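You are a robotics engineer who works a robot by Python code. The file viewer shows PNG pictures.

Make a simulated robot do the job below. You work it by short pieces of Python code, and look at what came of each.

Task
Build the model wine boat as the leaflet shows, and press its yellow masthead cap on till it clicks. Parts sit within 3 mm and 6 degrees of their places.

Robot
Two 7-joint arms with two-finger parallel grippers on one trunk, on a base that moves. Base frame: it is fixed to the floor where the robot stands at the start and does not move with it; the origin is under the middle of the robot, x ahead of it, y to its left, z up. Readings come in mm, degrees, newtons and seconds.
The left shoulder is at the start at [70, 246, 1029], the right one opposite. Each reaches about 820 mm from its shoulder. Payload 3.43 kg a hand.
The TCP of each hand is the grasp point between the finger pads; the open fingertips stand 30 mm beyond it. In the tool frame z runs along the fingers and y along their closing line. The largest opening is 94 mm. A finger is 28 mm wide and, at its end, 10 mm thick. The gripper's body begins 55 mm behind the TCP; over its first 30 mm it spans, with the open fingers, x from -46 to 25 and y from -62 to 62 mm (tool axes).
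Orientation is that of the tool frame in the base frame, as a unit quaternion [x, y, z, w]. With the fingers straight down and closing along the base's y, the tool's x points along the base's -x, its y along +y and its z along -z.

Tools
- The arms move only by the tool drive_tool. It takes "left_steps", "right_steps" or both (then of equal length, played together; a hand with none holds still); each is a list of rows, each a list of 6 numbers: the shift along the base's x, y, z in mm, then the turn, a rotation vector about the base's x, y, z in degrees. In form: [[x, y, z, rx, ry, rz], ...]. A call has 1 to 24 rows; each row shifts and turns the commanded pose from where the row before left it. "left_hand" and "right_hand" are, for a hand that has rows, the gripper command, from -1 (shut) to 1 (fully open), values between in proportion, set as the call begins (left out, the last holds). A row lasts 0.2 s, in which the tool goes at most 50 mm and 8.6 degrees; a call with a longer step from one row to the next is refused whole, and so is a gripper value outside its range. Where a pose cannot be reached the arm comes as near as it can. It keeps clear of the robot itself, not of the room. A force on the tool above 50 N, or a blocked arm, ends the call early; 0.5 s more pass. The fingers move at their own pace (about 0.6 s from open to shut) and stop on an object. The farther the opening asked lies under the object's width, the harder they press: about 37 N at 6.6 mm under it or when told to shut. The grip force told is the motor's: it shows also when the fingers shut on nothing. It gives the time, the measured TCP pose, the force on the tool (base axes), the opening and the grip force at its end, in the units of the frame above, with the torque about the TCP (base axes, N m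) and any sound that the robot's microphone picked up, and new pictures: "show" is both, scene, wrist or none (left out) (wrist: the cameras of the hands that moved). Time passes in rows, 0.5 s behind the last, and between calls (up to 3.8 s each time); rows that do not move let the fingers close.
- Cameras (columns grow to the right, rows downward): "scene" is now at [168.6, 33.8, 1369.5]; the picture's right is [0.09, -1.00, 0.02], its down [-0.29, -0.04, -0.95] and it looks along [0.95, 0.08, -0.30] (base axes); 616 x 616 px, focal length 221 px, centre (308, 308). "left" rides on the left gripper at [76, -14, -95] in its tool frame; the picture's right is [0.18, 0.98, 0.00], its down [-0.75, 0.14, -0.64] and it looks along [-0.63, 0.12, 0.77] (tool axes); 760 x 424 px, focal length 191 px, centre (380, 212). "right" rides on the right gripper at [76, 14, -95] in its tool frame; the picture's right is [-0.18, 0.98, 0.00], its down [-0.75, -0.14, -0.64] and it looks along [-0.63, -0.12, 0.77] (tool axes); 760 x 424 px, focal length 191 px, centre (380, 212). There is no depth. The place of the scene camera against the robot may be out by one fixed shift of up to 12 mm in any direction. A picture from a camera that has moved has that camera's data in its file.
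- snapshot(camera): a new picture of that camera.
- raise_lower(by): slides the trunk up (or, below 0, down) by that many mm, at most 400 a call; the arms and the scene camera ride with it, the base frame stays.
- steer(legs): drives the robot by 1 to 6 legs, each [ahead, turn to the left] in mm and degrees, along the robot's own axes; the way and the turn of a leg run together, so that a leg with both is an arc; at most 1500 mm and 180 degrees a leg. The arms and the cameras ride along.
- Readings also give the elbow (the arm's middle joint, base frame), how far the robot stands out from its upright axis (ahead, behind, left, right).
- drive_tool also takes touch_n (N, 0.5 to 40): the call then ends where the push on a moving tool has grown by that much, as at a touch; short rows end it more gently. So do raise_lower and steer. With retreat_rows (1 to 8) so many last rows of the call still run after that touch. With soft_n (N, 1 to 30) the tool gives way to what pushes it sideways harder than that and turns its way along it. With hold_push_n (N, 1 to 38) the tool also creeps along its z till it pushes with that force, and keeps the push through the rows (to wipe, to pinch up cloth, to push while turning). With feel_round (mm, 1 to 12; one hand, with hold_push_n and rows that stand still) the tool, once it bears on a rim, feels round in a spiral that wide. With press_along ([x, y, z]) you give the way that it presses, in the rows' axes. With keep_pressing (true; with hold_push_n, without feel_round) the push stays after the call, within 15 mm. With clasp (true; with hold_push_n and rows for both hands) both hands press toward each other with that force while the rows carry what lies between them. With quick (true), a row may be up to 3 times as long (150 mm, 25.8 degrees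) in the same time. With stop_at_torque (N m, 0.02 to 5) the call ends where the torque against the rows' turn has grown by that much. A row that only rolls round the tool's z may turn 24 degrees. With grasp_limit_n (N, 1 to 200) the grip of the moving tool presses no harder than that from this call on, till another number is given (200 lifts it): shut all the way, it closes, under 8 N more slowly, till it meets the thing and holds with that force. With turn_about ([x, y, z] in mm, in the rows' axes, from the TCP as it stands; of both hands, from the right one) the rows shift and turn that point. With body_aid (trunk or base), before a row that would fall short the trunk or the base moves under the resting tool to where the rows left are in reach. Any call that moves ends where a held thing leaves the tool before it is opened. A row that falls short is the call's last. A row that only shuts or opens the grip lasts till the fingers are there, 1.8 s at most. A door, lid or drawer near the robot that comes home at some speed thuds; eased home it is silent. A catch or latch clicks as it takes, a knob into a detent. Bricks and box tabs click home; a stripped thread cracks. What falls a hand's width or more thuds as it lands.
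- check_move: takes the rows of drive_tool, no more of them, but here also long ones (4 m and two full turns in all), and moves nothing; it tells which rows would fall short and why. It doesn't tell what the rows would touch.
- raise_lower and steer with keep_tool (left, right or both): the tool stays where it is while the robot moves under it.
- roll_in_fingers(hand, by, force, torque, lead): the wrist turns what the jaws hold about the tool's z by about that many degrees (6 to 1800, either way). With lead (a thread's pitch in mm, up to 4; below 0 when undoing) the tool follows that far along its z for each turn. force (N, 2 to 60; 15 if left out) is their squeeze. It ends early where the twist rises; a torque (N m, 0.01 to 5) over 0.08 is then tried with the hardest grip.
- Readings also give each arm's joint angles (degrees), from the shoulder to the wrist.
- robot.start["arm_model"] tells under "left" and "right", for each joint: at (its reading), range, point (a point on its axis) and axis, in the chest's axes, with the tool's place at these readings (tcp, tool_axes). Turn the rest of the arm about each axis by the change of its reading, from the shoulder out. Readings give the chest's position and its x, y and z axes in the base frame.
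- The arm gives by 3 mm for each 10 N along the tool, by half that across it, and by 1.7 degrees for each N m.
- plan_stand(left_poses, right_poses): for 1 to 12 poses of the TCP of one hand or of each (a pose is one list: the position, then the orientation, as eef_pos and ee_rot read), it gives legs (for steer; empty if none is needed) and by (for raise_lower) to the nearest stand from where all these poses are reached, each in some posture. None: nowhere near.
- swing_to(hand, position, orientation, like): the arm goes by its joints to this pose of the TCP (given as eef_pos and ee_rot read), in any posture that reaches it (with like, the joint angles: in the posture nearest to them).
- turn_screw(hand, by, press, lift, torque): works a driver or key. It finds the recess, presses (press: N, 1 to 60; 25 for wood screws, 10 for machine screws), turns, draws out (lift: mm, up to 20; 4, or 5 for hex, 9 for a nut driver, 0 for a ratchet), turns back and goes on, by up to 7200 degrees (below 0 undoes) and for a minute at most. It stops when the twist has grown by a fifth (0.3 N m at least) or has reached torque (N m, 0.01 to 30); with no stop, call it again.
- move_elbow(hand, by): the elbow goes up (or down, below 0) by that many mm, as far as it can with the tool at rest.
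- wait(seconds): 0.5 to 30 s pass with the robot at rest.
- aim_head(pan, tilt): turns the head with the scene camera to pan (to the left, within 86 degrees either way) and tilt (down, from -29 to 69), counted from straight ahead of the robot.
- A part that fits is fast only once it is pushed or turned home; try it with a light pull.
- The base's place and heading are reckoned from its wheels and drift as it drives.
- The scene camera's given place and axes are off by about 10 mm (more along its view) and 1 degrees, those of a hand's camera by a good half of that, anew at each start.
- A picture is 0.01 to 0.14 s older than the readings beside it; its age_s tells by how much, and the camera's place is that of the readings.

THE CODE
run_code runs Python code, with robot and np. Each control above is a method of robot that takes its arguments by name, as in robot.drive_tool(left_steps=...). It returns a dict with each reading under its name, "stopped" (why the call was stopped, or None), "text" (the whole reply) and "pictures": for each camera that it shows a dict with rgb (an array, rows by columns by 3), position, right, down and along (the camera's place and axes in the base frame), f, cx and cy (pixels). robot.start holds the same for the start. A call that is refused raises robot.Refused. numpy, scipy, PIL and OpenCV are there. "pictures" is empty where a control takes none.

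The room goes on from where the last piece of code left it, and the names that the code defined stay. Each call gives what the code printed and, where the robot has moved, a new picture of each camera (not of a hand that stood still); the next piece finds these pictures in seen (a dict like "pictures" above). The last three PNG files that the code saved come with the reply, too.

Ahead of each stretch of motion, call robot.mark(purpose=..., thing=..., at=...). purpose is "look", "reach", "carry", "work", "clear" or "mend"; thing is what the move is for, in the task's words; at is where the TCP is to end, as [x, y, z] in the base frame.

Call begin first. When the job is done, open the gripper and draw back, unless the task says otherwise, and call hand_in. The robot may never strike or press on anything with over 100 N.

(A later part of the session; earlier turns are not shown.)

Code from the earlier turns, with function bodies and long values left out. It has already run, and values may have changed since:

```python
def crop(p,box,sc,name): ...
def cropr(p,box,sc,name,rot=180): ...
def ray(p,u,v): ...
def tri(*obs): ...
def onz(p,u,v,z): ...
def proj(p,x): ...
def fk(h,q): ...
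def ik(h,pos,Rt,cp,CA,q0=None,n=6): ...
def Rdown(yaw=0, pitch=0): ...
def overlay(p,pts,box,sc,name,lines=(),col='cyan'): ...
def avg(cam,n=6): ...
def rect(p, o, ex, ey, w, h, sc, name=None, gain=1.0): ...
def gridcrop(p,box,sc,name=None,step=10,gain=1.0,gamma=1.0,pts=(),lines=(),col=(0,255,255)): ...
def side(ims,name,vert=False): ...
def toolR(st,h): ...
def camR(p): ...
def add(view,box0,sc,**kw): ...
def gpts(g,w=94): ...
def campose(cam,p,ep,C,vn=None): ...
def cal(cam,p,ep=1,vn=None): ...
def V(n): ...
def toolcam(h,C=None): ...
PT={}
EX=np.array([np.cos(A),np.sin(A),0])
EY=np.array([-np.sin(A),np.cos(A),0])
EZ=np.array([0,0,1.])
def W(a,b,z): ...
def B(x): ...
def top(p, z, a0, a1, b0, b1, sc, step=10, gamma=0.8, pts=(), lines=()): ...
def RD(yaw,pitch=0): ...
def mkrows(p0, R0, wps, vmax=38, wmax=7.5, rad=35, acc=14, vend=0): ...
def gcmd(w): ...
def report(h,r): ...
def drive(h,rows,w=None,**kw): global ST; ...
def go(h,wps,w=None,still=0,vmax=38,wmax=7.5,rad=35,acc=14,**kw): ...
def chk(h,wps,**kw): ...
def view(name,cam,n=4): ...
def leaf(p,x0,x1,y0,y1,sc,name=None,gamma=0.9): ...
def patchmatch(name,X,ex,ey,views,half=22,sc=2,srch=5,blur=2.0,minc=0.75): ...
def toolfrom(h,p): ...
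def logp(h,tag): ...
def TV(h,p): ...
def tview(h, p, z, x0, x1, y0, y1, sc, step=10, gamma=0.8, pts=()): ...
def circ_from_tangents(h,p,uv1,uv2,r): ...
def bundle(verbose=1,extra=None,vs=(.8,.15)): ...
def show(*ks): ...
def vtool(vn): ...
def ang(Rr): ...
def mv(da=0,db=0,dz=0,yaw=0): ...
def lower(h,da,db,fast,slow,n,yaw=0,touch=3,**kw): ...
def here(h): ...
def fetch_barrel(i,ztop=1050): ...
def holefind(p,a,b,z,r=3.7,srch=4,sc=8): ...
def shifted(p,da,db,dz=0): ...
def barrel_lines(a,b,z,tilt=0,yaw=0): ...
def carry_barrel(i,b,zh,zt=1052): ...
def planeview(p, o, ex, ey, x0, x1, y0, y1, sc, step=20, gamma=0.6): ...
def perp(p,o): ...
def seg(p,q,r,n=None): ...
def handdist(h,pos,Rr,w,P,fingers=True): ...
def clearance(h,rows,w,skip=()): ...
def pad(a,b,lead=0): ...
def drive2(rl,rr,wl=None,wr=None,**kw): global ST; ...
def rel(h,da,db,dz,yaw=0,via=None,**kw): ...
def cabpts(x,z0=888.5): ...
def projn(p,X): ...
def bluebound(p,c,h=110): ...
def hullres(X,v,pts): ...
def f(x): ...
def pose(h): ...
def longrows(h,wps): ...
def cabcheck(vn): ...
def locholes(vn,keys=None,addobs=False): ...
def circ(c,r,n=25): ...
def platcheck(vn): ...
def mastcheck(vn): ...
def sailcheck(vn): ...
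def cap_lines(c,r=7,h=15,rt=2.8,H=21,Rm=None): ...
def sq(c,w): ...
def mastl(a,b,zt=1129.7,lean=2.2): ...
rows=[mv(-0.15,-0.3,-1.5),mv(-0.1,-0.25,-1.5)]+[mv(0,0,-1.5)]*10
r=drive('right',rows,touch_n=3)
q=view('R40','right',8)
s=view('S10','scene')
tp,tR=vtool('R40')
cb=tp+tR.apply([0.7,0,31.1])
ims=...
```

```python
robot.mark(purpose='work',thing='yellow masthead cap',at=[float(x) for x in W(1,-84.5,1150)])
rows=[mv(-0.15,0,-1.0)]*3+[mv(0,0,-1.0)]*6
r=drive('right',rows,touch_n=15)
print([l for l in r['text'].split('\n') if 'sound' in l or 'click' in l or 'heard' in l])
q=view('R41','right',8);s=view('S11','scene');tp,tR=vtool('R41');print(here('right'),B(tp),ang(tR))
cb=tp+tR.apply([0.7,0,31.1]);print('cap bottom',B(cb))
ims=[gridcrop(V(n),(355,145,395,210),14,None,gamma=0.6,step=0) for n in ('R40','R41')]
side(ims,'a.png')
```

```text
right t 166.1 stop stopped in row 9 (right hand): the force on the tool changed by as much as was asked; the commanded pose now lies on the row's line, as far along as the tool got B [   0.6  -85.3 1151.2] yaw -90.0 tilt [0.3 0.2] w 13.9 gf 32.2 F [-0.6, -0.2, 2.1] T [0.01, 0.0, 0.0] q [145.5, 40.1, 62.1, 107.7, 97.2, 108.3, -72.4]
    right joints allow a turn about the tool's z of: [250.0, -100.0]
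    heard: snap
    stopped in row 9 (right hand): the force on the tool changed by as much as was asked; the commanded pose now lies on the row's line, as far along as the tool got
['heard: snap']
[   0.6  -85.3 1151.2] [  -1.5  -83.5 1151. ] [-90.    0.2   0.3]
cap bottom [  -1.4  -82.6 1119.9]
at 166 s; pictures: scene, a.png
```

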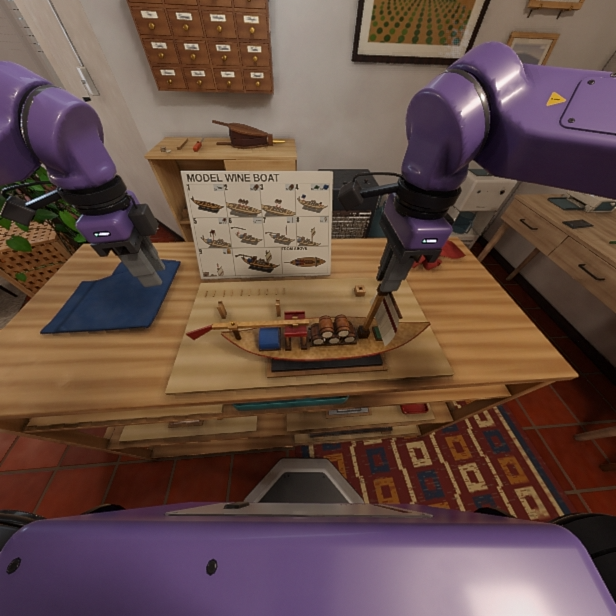

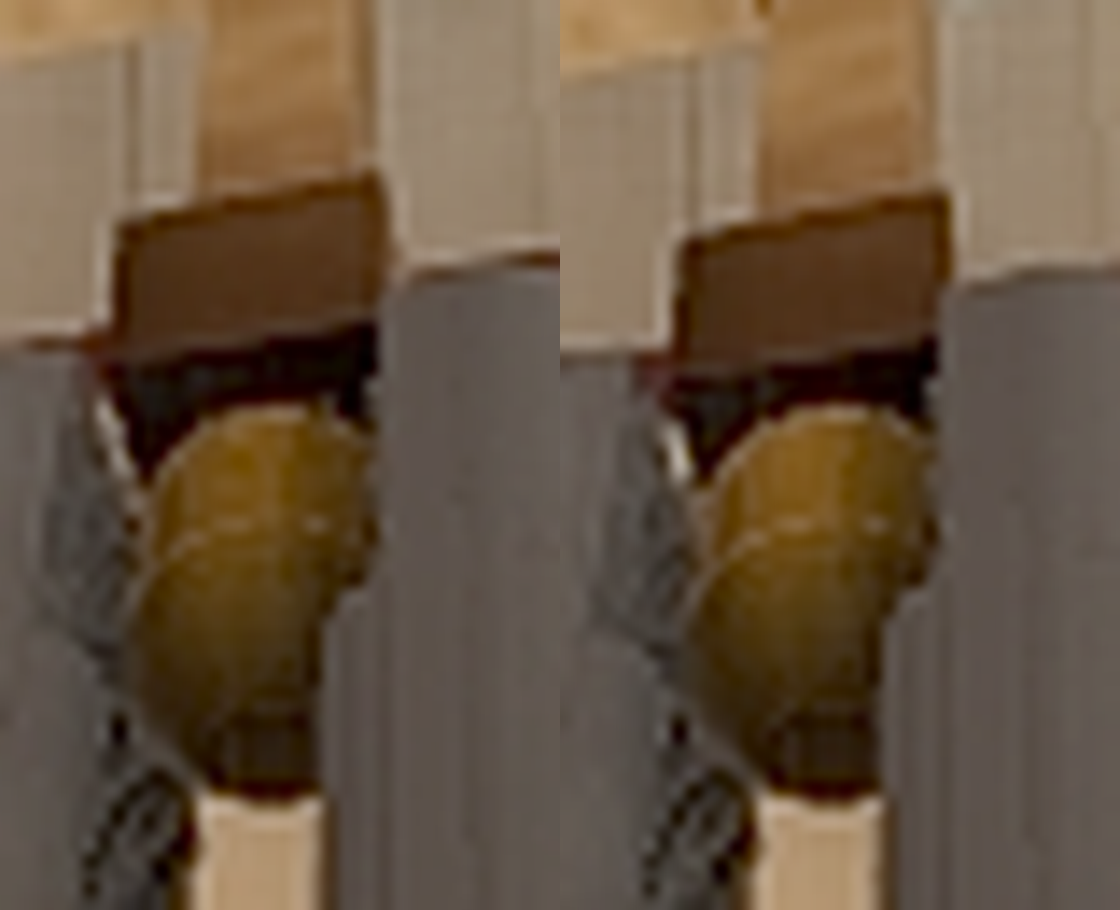

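```python
r=drive('right',[mv(0,0,1.4)]*3,touch_n=6)
q=view('R42','right',8);s=view('S12','scene');tp,tR=vtool('R42');print(here('right'),B(tp),ang(tR))
ims=[gridcrop(V(n),(345,105,405,210),9,None,gamma=0.6,step=10) for n in ('R41','R42')]
side(ims,'a.png')
ims=[gridcrop(V(n),(350,260,420,355),8,None,gamma=0.8,step=10) for n in ('S11','S12')]
side(ims,'b.png')
```

```text
right t 167.2 stop None B [   0.5  -85.4 1153.2] yaw -89.9 tilt [0.3 0.1] w 13.9 gf 32.1 F [0.4, 0.6, 0.2] T [0.03, 0.02, 0.01] q [145.7, 40.0, 62.2, 107.4, 97.2, 108.7, -72.8]
    right joints allow a turn about the tool's z of: [250.0, -100.0]
[   0.5  -85.4 1153.2] [  -0.1  -84.4 1153.1] [-89.9   0.2   0.1]
at 167 s; pictures: scene, a.png, b.png
```

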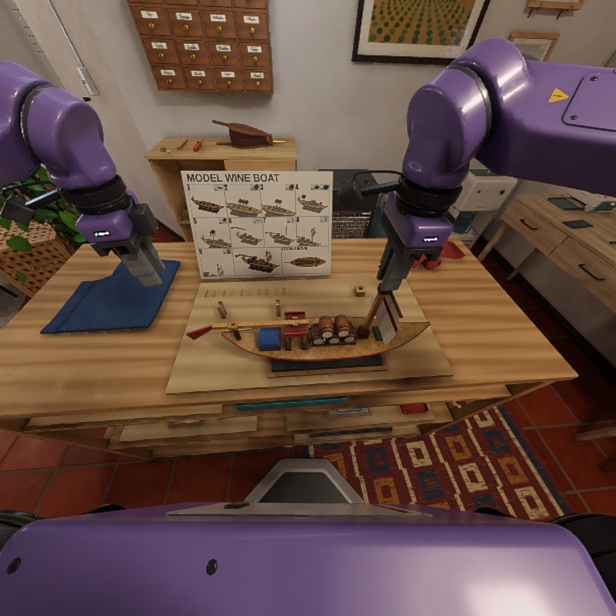

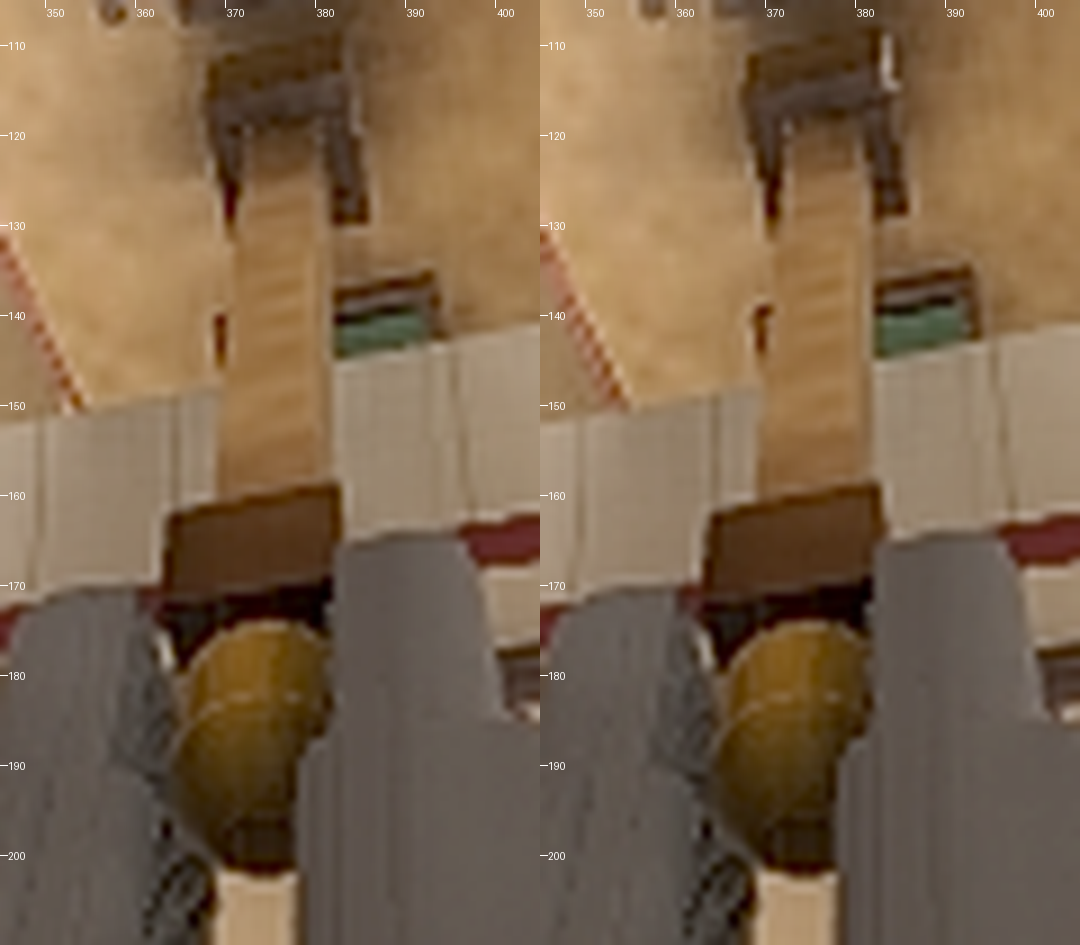

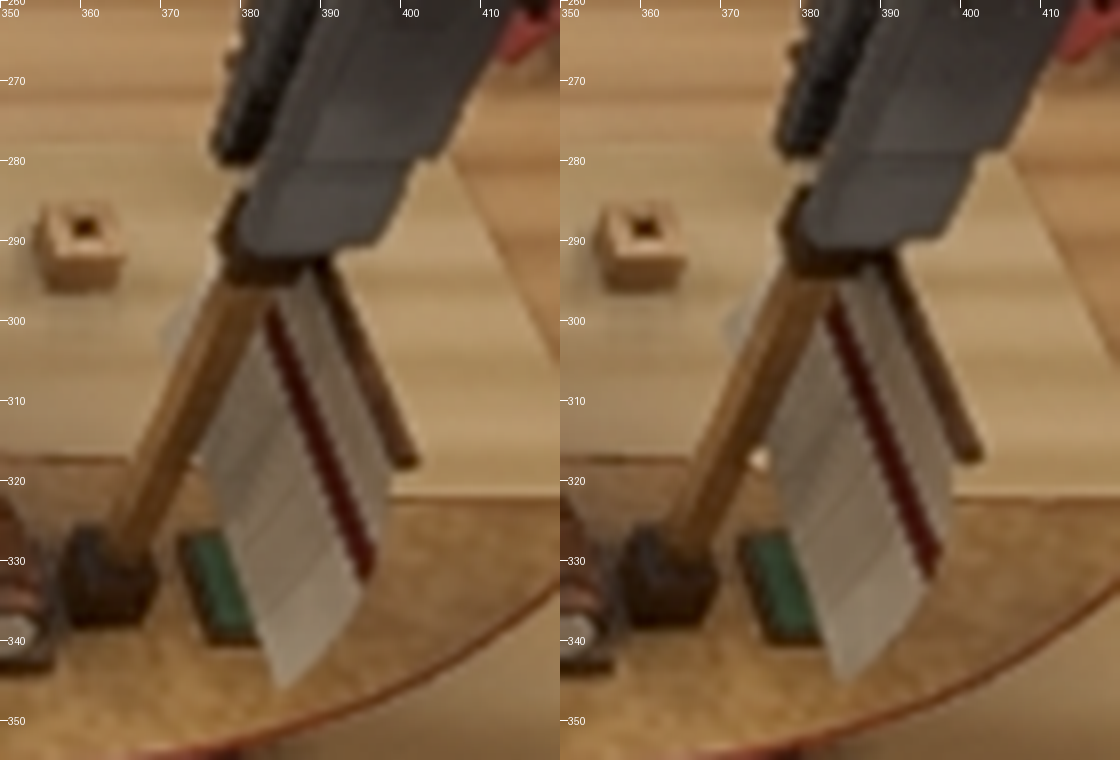

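```python
robot.mark(purpose='work',thing='yellow masthead cap and mast',at=[float(x) for x in W(1,-79.5,1151)])
def row(da,db,dz,rx): return [float(x) for x in np.r_[da*EX+db*EY+dz*EZ,rx*EX]]
rows=[row(0.2,1.3,0,-0.65),row(0.3,1.9,-0.2,-0.95),row(0.2,1.5,-0.6,-0.7),row(0,0.3,-1,-0.1)]+[mv(0,0,-1)]*5
r=drive('right',rows,touch_n=4)
q=view('R43','right',8);s=view('S13','scene',8);tp,tR=vtool('R43');print(here('right'),B(tp),ang(tR))
cb=tp+tR.apply([0.7,0,31.1]);print('cap bottom',B(cb))
ims=[gridcrop(V(n),(345,100,405,210),9,None,gamma=0.6,step=10) for n in ('R41','R43')]
side(ims,'a.png')
ims=[gridcrop(V(n),(350,260,420,355),8,None,gamma=0.8,step=10,lines=[[W(1,-78.2,981),W(1,-78.2,1100)]]) for n in ('S11','S13')]
side(ims,'b.png')
```

```text
right t 169.2 stop stopped in row 8 (right hand): the force on the tool changed by as much as was asked; the commanded pose now lies on the row's line, as far along as the tool got B [   1.3  -79.9 1150.9] yaw -90.4 tilt [-0.1 -2.5] w 13.9 gf 32.1 F [-0.3, 0.2, 3.5] T [0.05, -0.01, -0.01] q [145.8, 37.4, 61.8, 106.7, 96.6, 109.6, -72.1]
    right joints allow a turn about the tool's z of: [250.0, -100.0]
    stopped in row 8 (right hand): the force on the tool changed by as much as was asked; the commanded pose now lies on the row's line, as far along as the tool got
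[   1.3  -79.9 1150.9] [   0.1  -78.6 1150.2] [-90.4  -0.   -2.3]
cap bottom [   0.1  -79.2 1119.1]
at 169 s; pictures: scene, right, a.png, b.png
```

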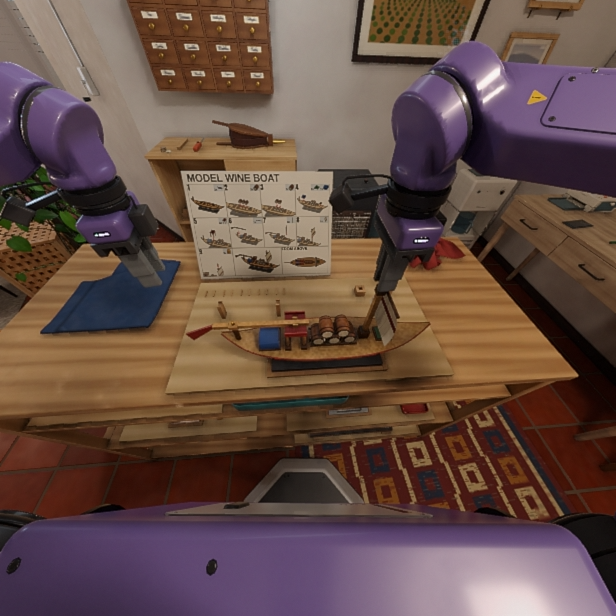

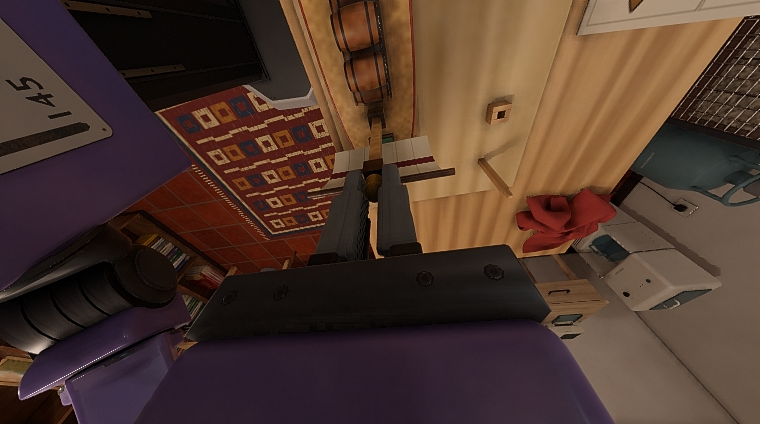

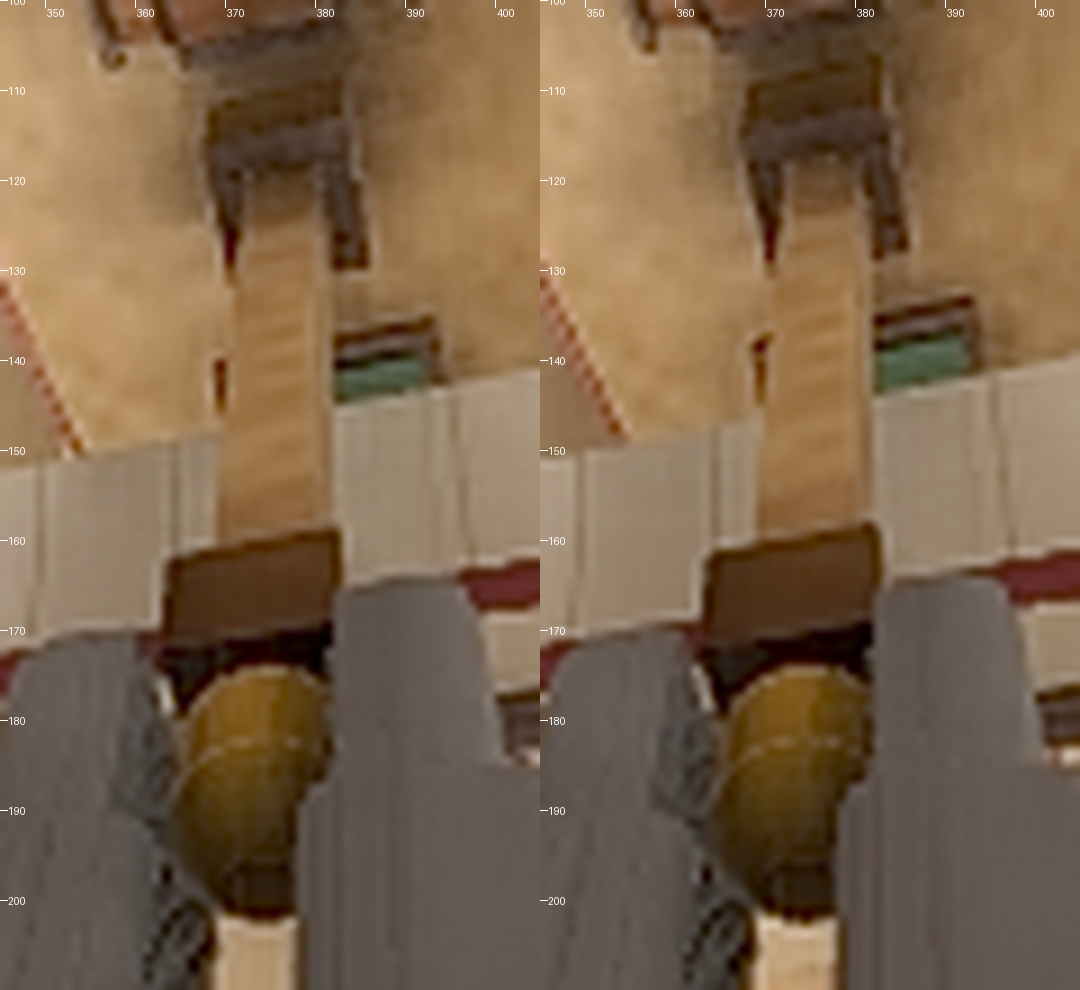

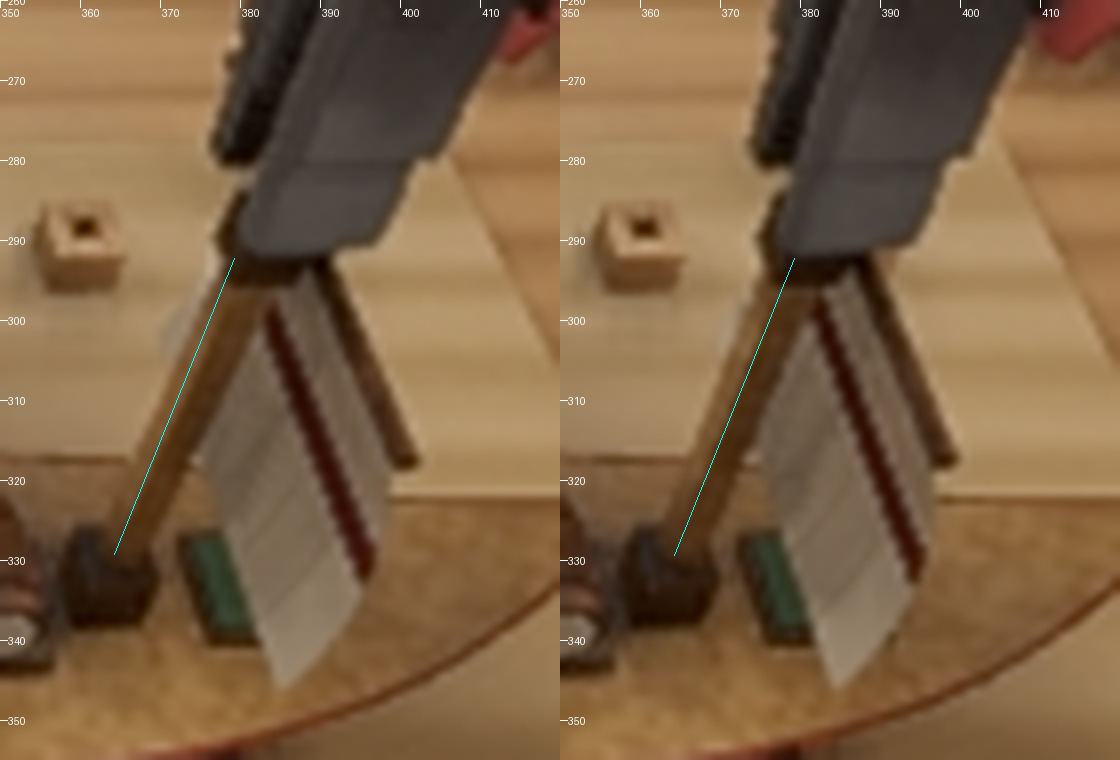

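```python
robot.mark(purpose='clear',thing='yellow masthead cap',at=[float(x) for x in W(-40,-135,1250)])
r=drive('right',[[0]*6],w=45)
q=view('R44','right',8);s=view('S14','scene',8);tp,tR=vtool('R44');print(here('right'),B(tp),ang(tR))
ims=[gridcrop(V(n),(335,100,415,210),8,None,gamma=0.6,step=10) for n in ('R43','R44')]
side(ims,'a.png')
ims=[gridcrop(V(n),(350,260,420,355),8,None,gamma=0.8,step=10,lines=[[W(1,-78.2,981),W(1,-78.2,1100)]]) for n in ('S13','S14')]
side(ims,'b.png')
```

```text
right t 169.7 stop None B [   2.2  -82.1 1148.9] yaw -90.2 tilt [-0.1 -2.4] w 45.0 gf 0.1 F [-0.3, -0.1, -0.2] T [0.02, -0.01, 0.0] q [145.7, 37.5, 61.7, 106.7, 96.5, 109.5, -72.2]
    left_mean force: [0.13, -0.33, -0.2]
    right_mean force: [-0.23, 0.01, 1.32]
    right joints allow a turn about the tool's z of: [250.0, -100.0]
[   2.2  -82.1 1148.9] [   0.2  -79.9 1148.4] [-90.3  -0.1  -2.4]
at 170 s; pictures: scene, right, a.png, b.png
```

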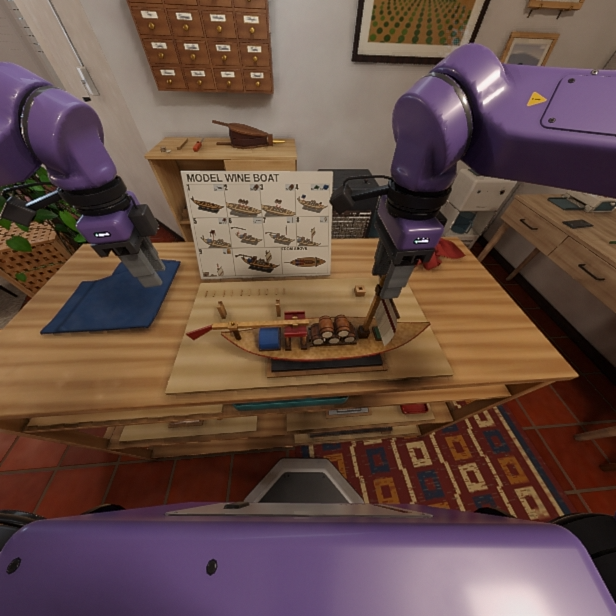

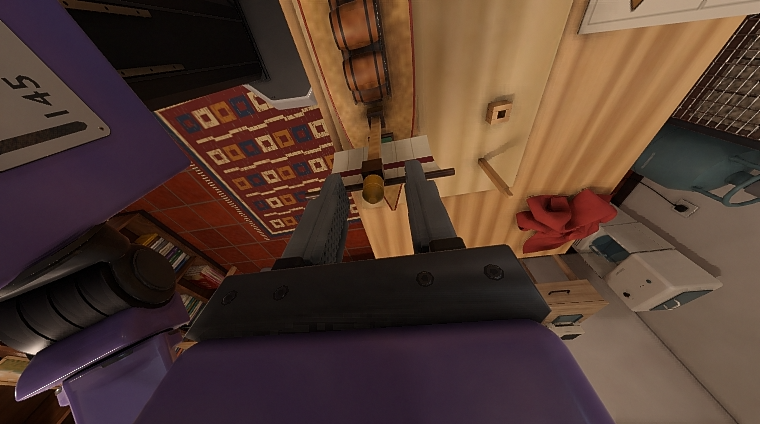

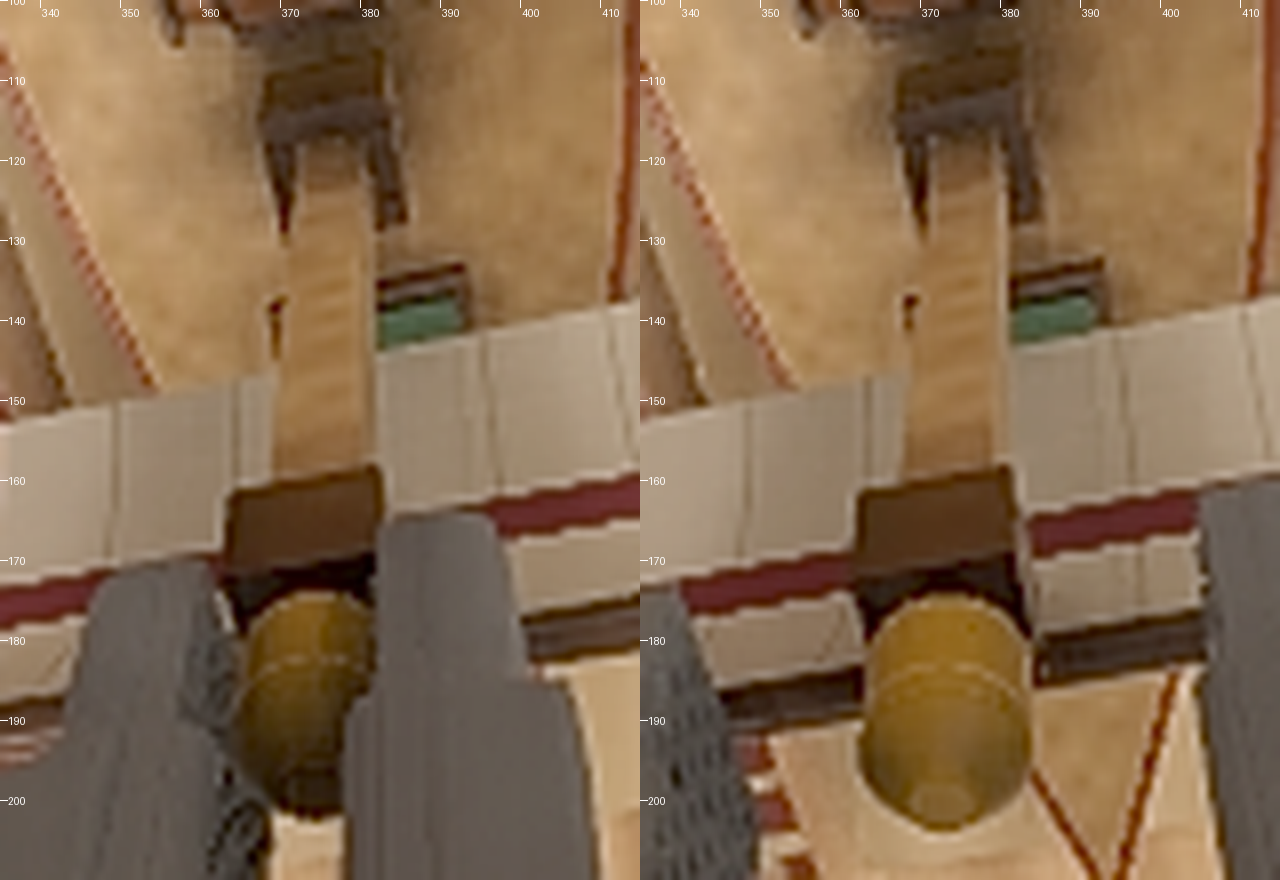

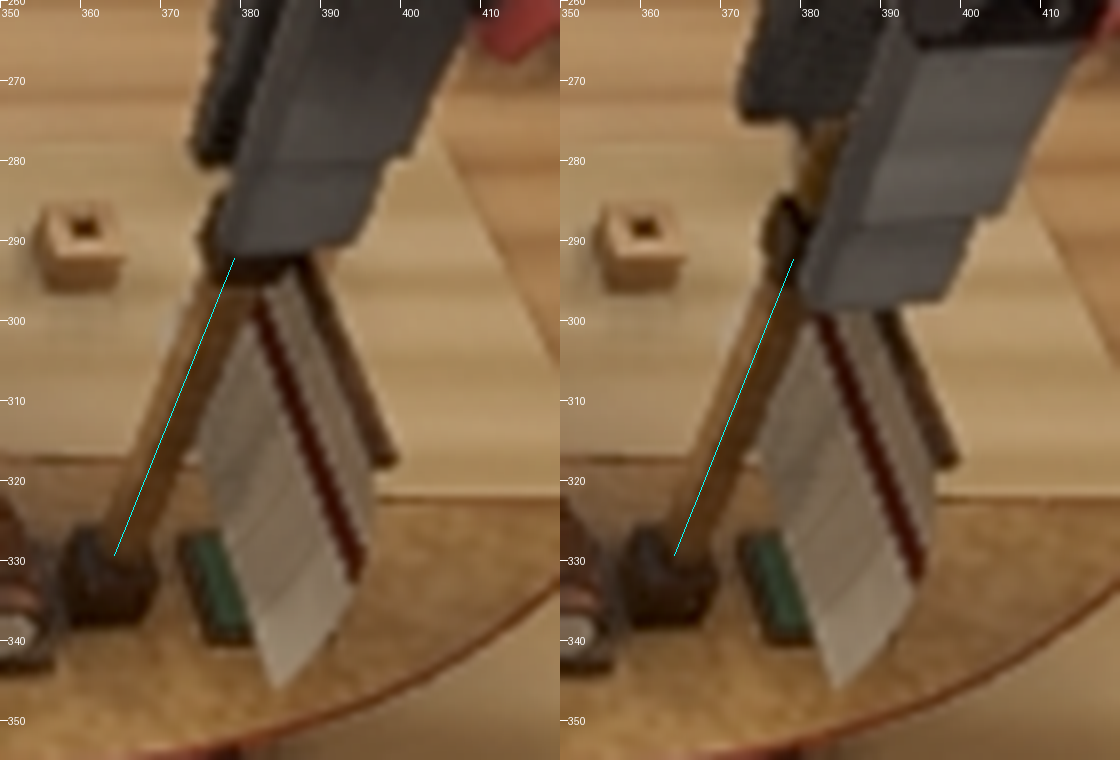

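```python
p,Rr=pose('right')
rows=mkrows(p,Rr,[(p+62*EZ,None),(W(-40,-135,1250),RD(-90,0))],vmax=34,acc=11,rad=22)
pp=p.copy()
for r_ in rows: pp=pp+np.array(r_[:3]);print(B(pp),np.round(r_[3:],2))
ck=robot.check_move(right_steps=rows)['text'];print(ck)
assert 'every row is in reach' in ck and max(np.linalg.norm(r_[3:]) for r_ in rows)<2
r=drive('right',rows)
q=view('R45','right',8);s=view('S15','scene',12);l=view('L37','left',8)
gridcrop(s,(175,255,445,390),5.5,'a.png',gamma=0.8,step=0)
gridcrop(q,(300,0,520,200),5,'b.png',gamma=0.7,step=0)
gridcrop(s,(178,168,338,282),9,'c.png',gamma=0.9,step=0)
```

```text
[   2.2  -82.1 1158.2] [0. 0. 0.]
[   2.2  -82.1 1176.7] [0. 0. 0.]
[   0.7  -84.  1203.2] [0. 0. 0.]
[  -9.9  -97.3 1222.1] [0.7  0.04 0.06]
[ -25.  -116.2 1236. ] [0.86 0.05 0.07]
[ -35.  -128.7 1245.3] [0.58 0.03 0.05]
[ -40. -135. 1250.] [0.29 0.02 0.02]
every row is in reach
right t 171.7 stop None B [ -41.5 -134.3 1252.6] yaw -89.9 tilt [0.3 0. ] w 45.0 gf 0.1 F [-0.1, 0.0, 0.6] T [0.02, 0.02, 0.0] q [158.5, 44.9, 61.5, 101.9, 91.5, 131.1, -91.2]
    right joints allow a turn about the tool's z of: [260.0, -80.0]
at 172 s; pictures: scene, right, a.png, b.png, c.png
```

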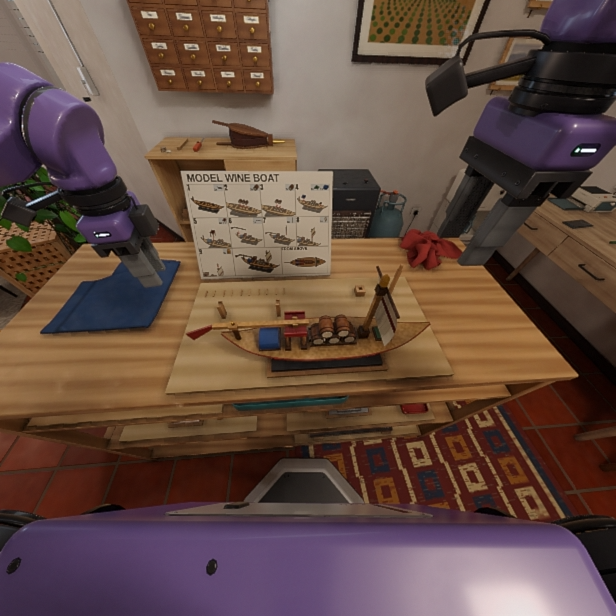

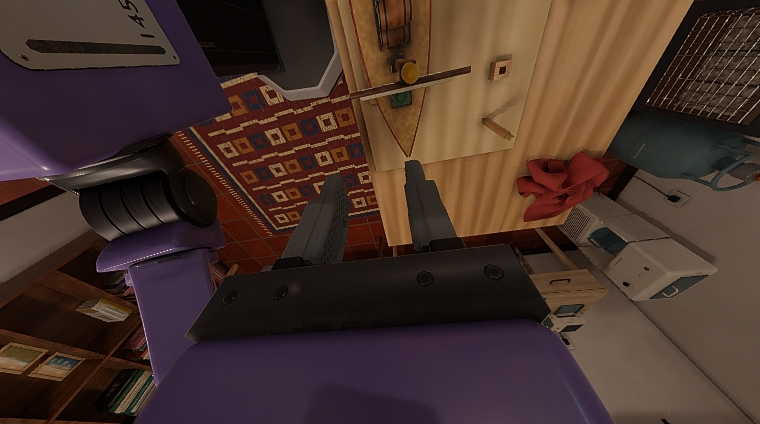

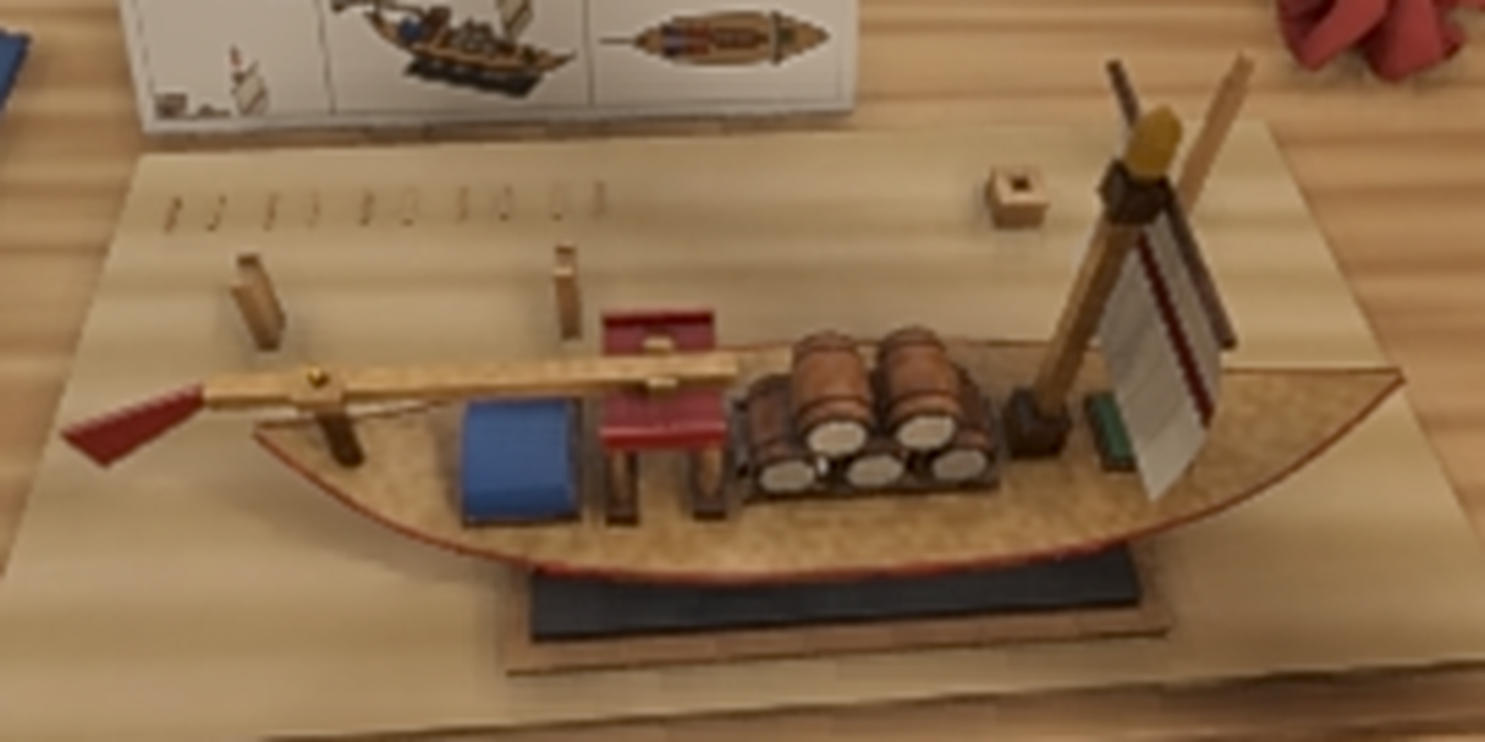

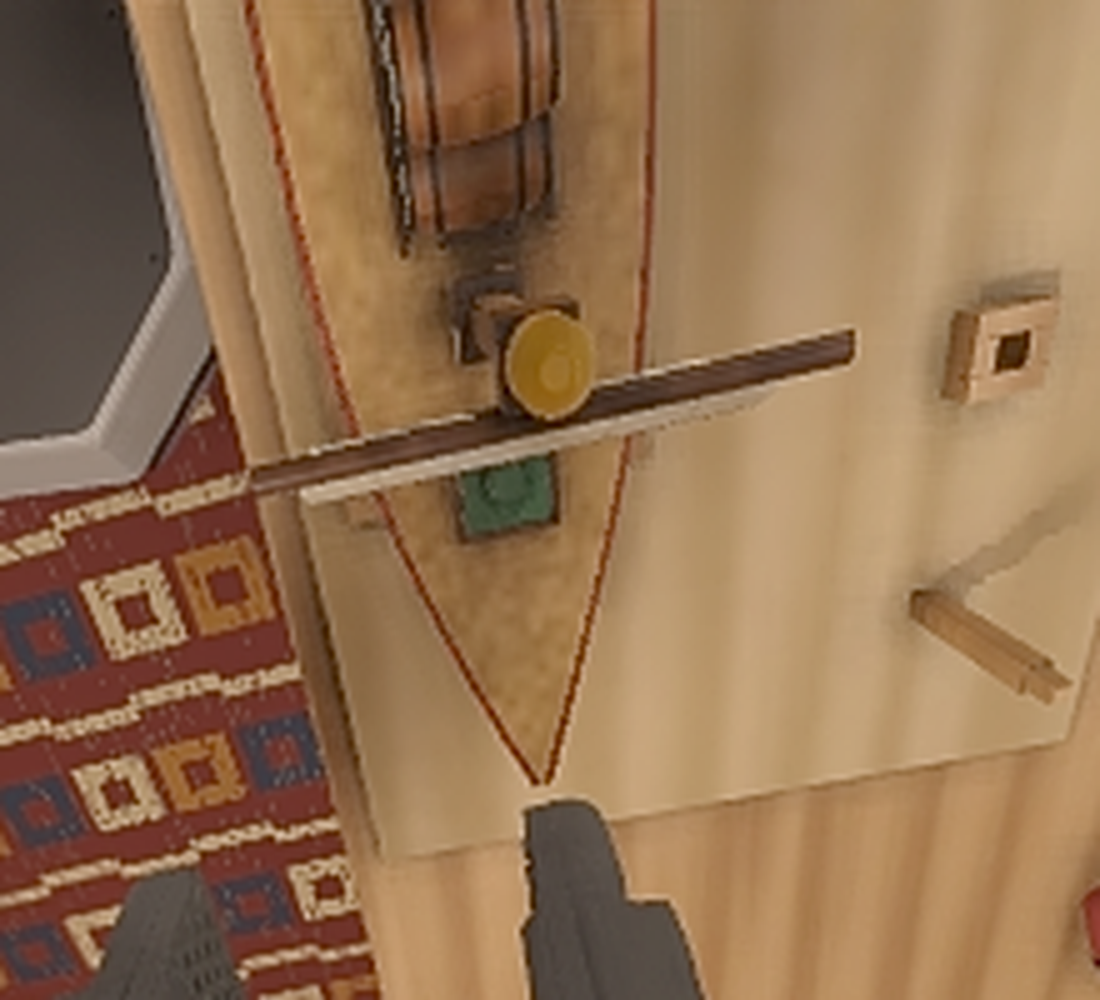

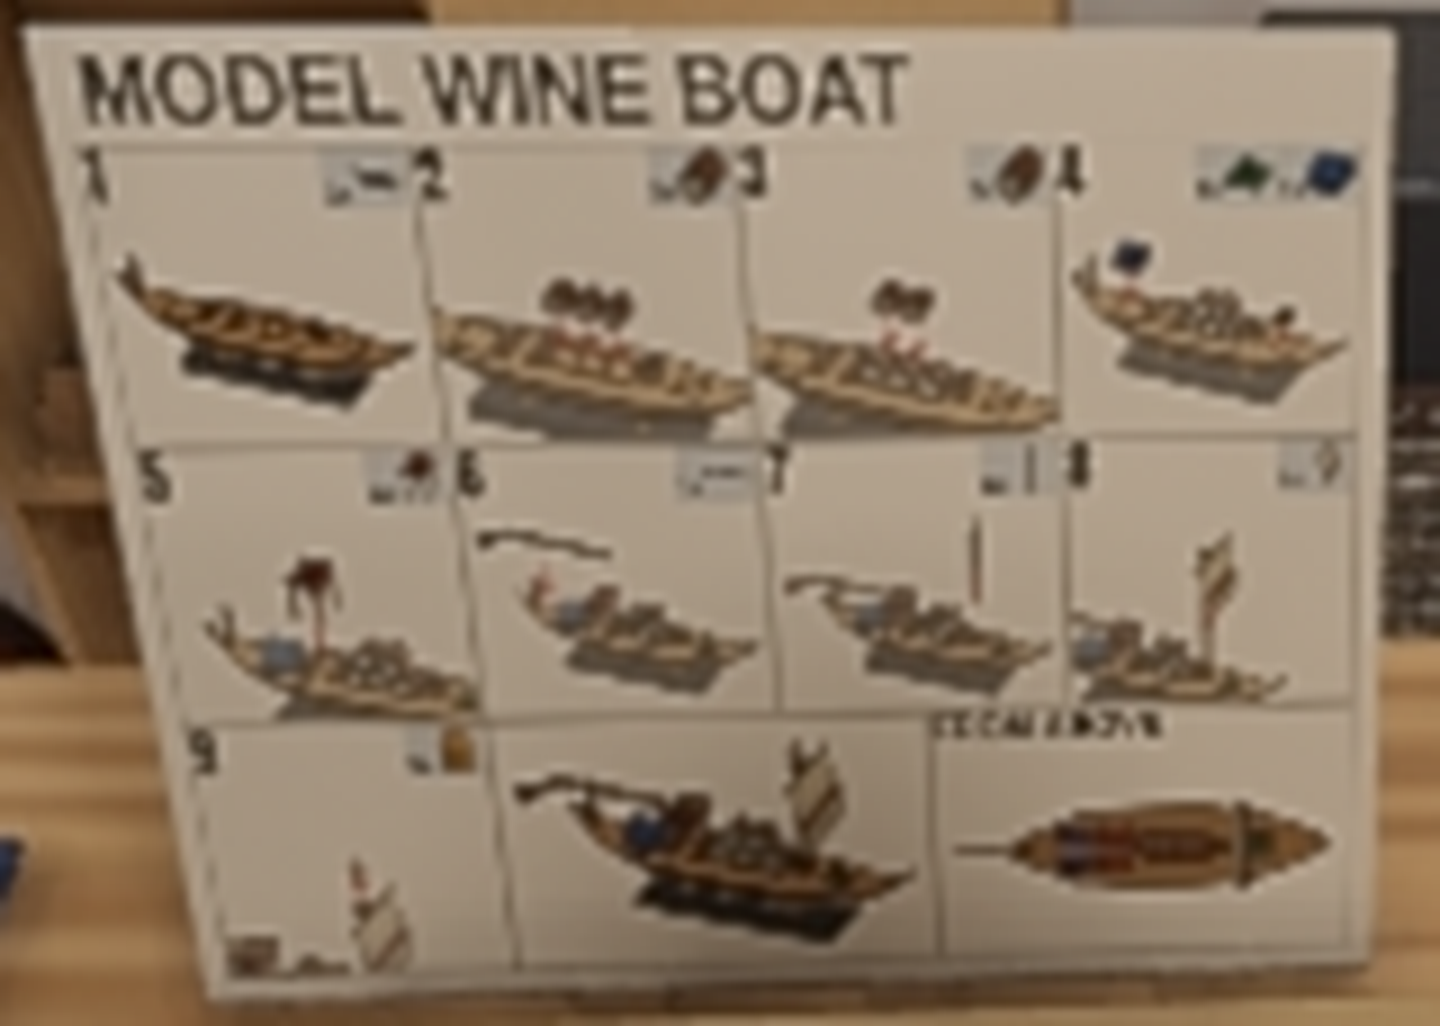

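```python
q=V('R45');s=V('S15');print(B(vtool('R45')[0]))
ims=[top(q,1140,-20,20,-100,-60,14,step=5,pts=[(1,-78.2)]),top(q,981,-20,20,-100,-60,14,step=5,pts=[(1,-78.2)])]
side(ims,'a.png')
top(q,1108,-80,80,-130,-50,7,step=10,lines=[[(-70,-94),(70,-94)]]).save('b.png')
side([gridcrop(V(n),(180,290,370,385),4,None,gamma=0.8,step=0) for n in ('S7','S15')],'c.png')
```

```text
[ -42.2 -133.4 1252.8]
at 172 s; pictures: a.png, b.png, c.png
```

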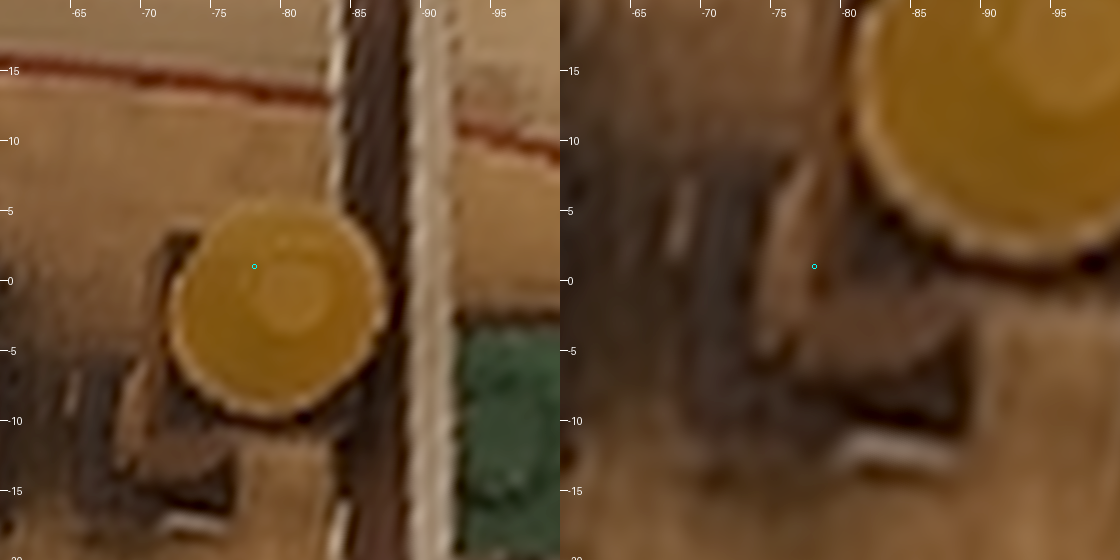

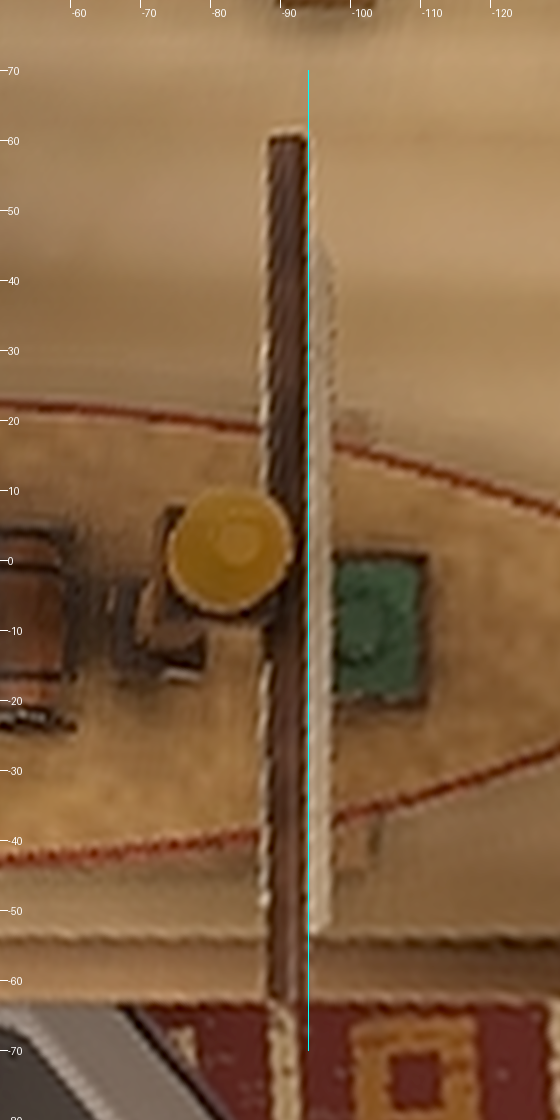

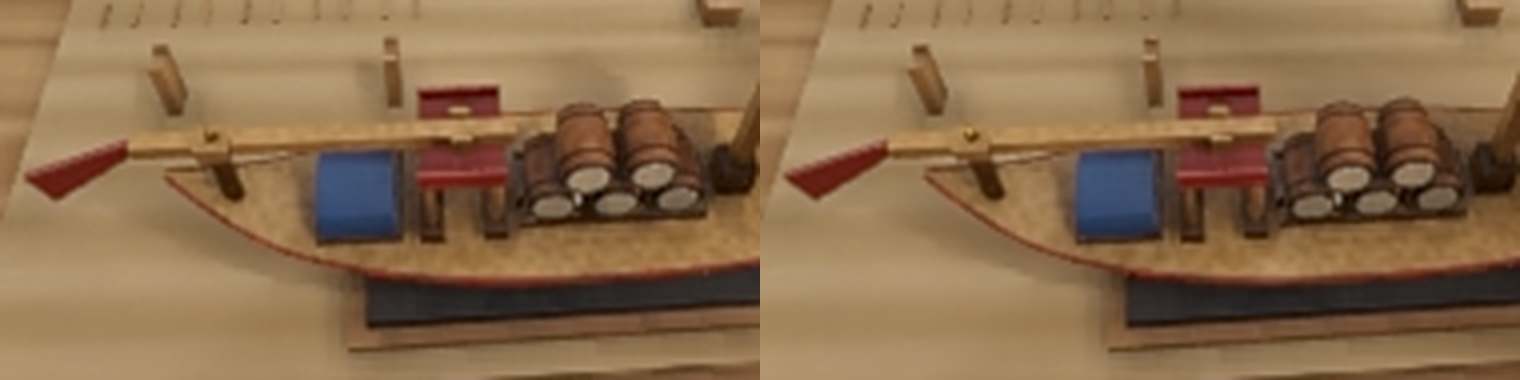

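Request:
hand_in()

```text
Handed in.
```

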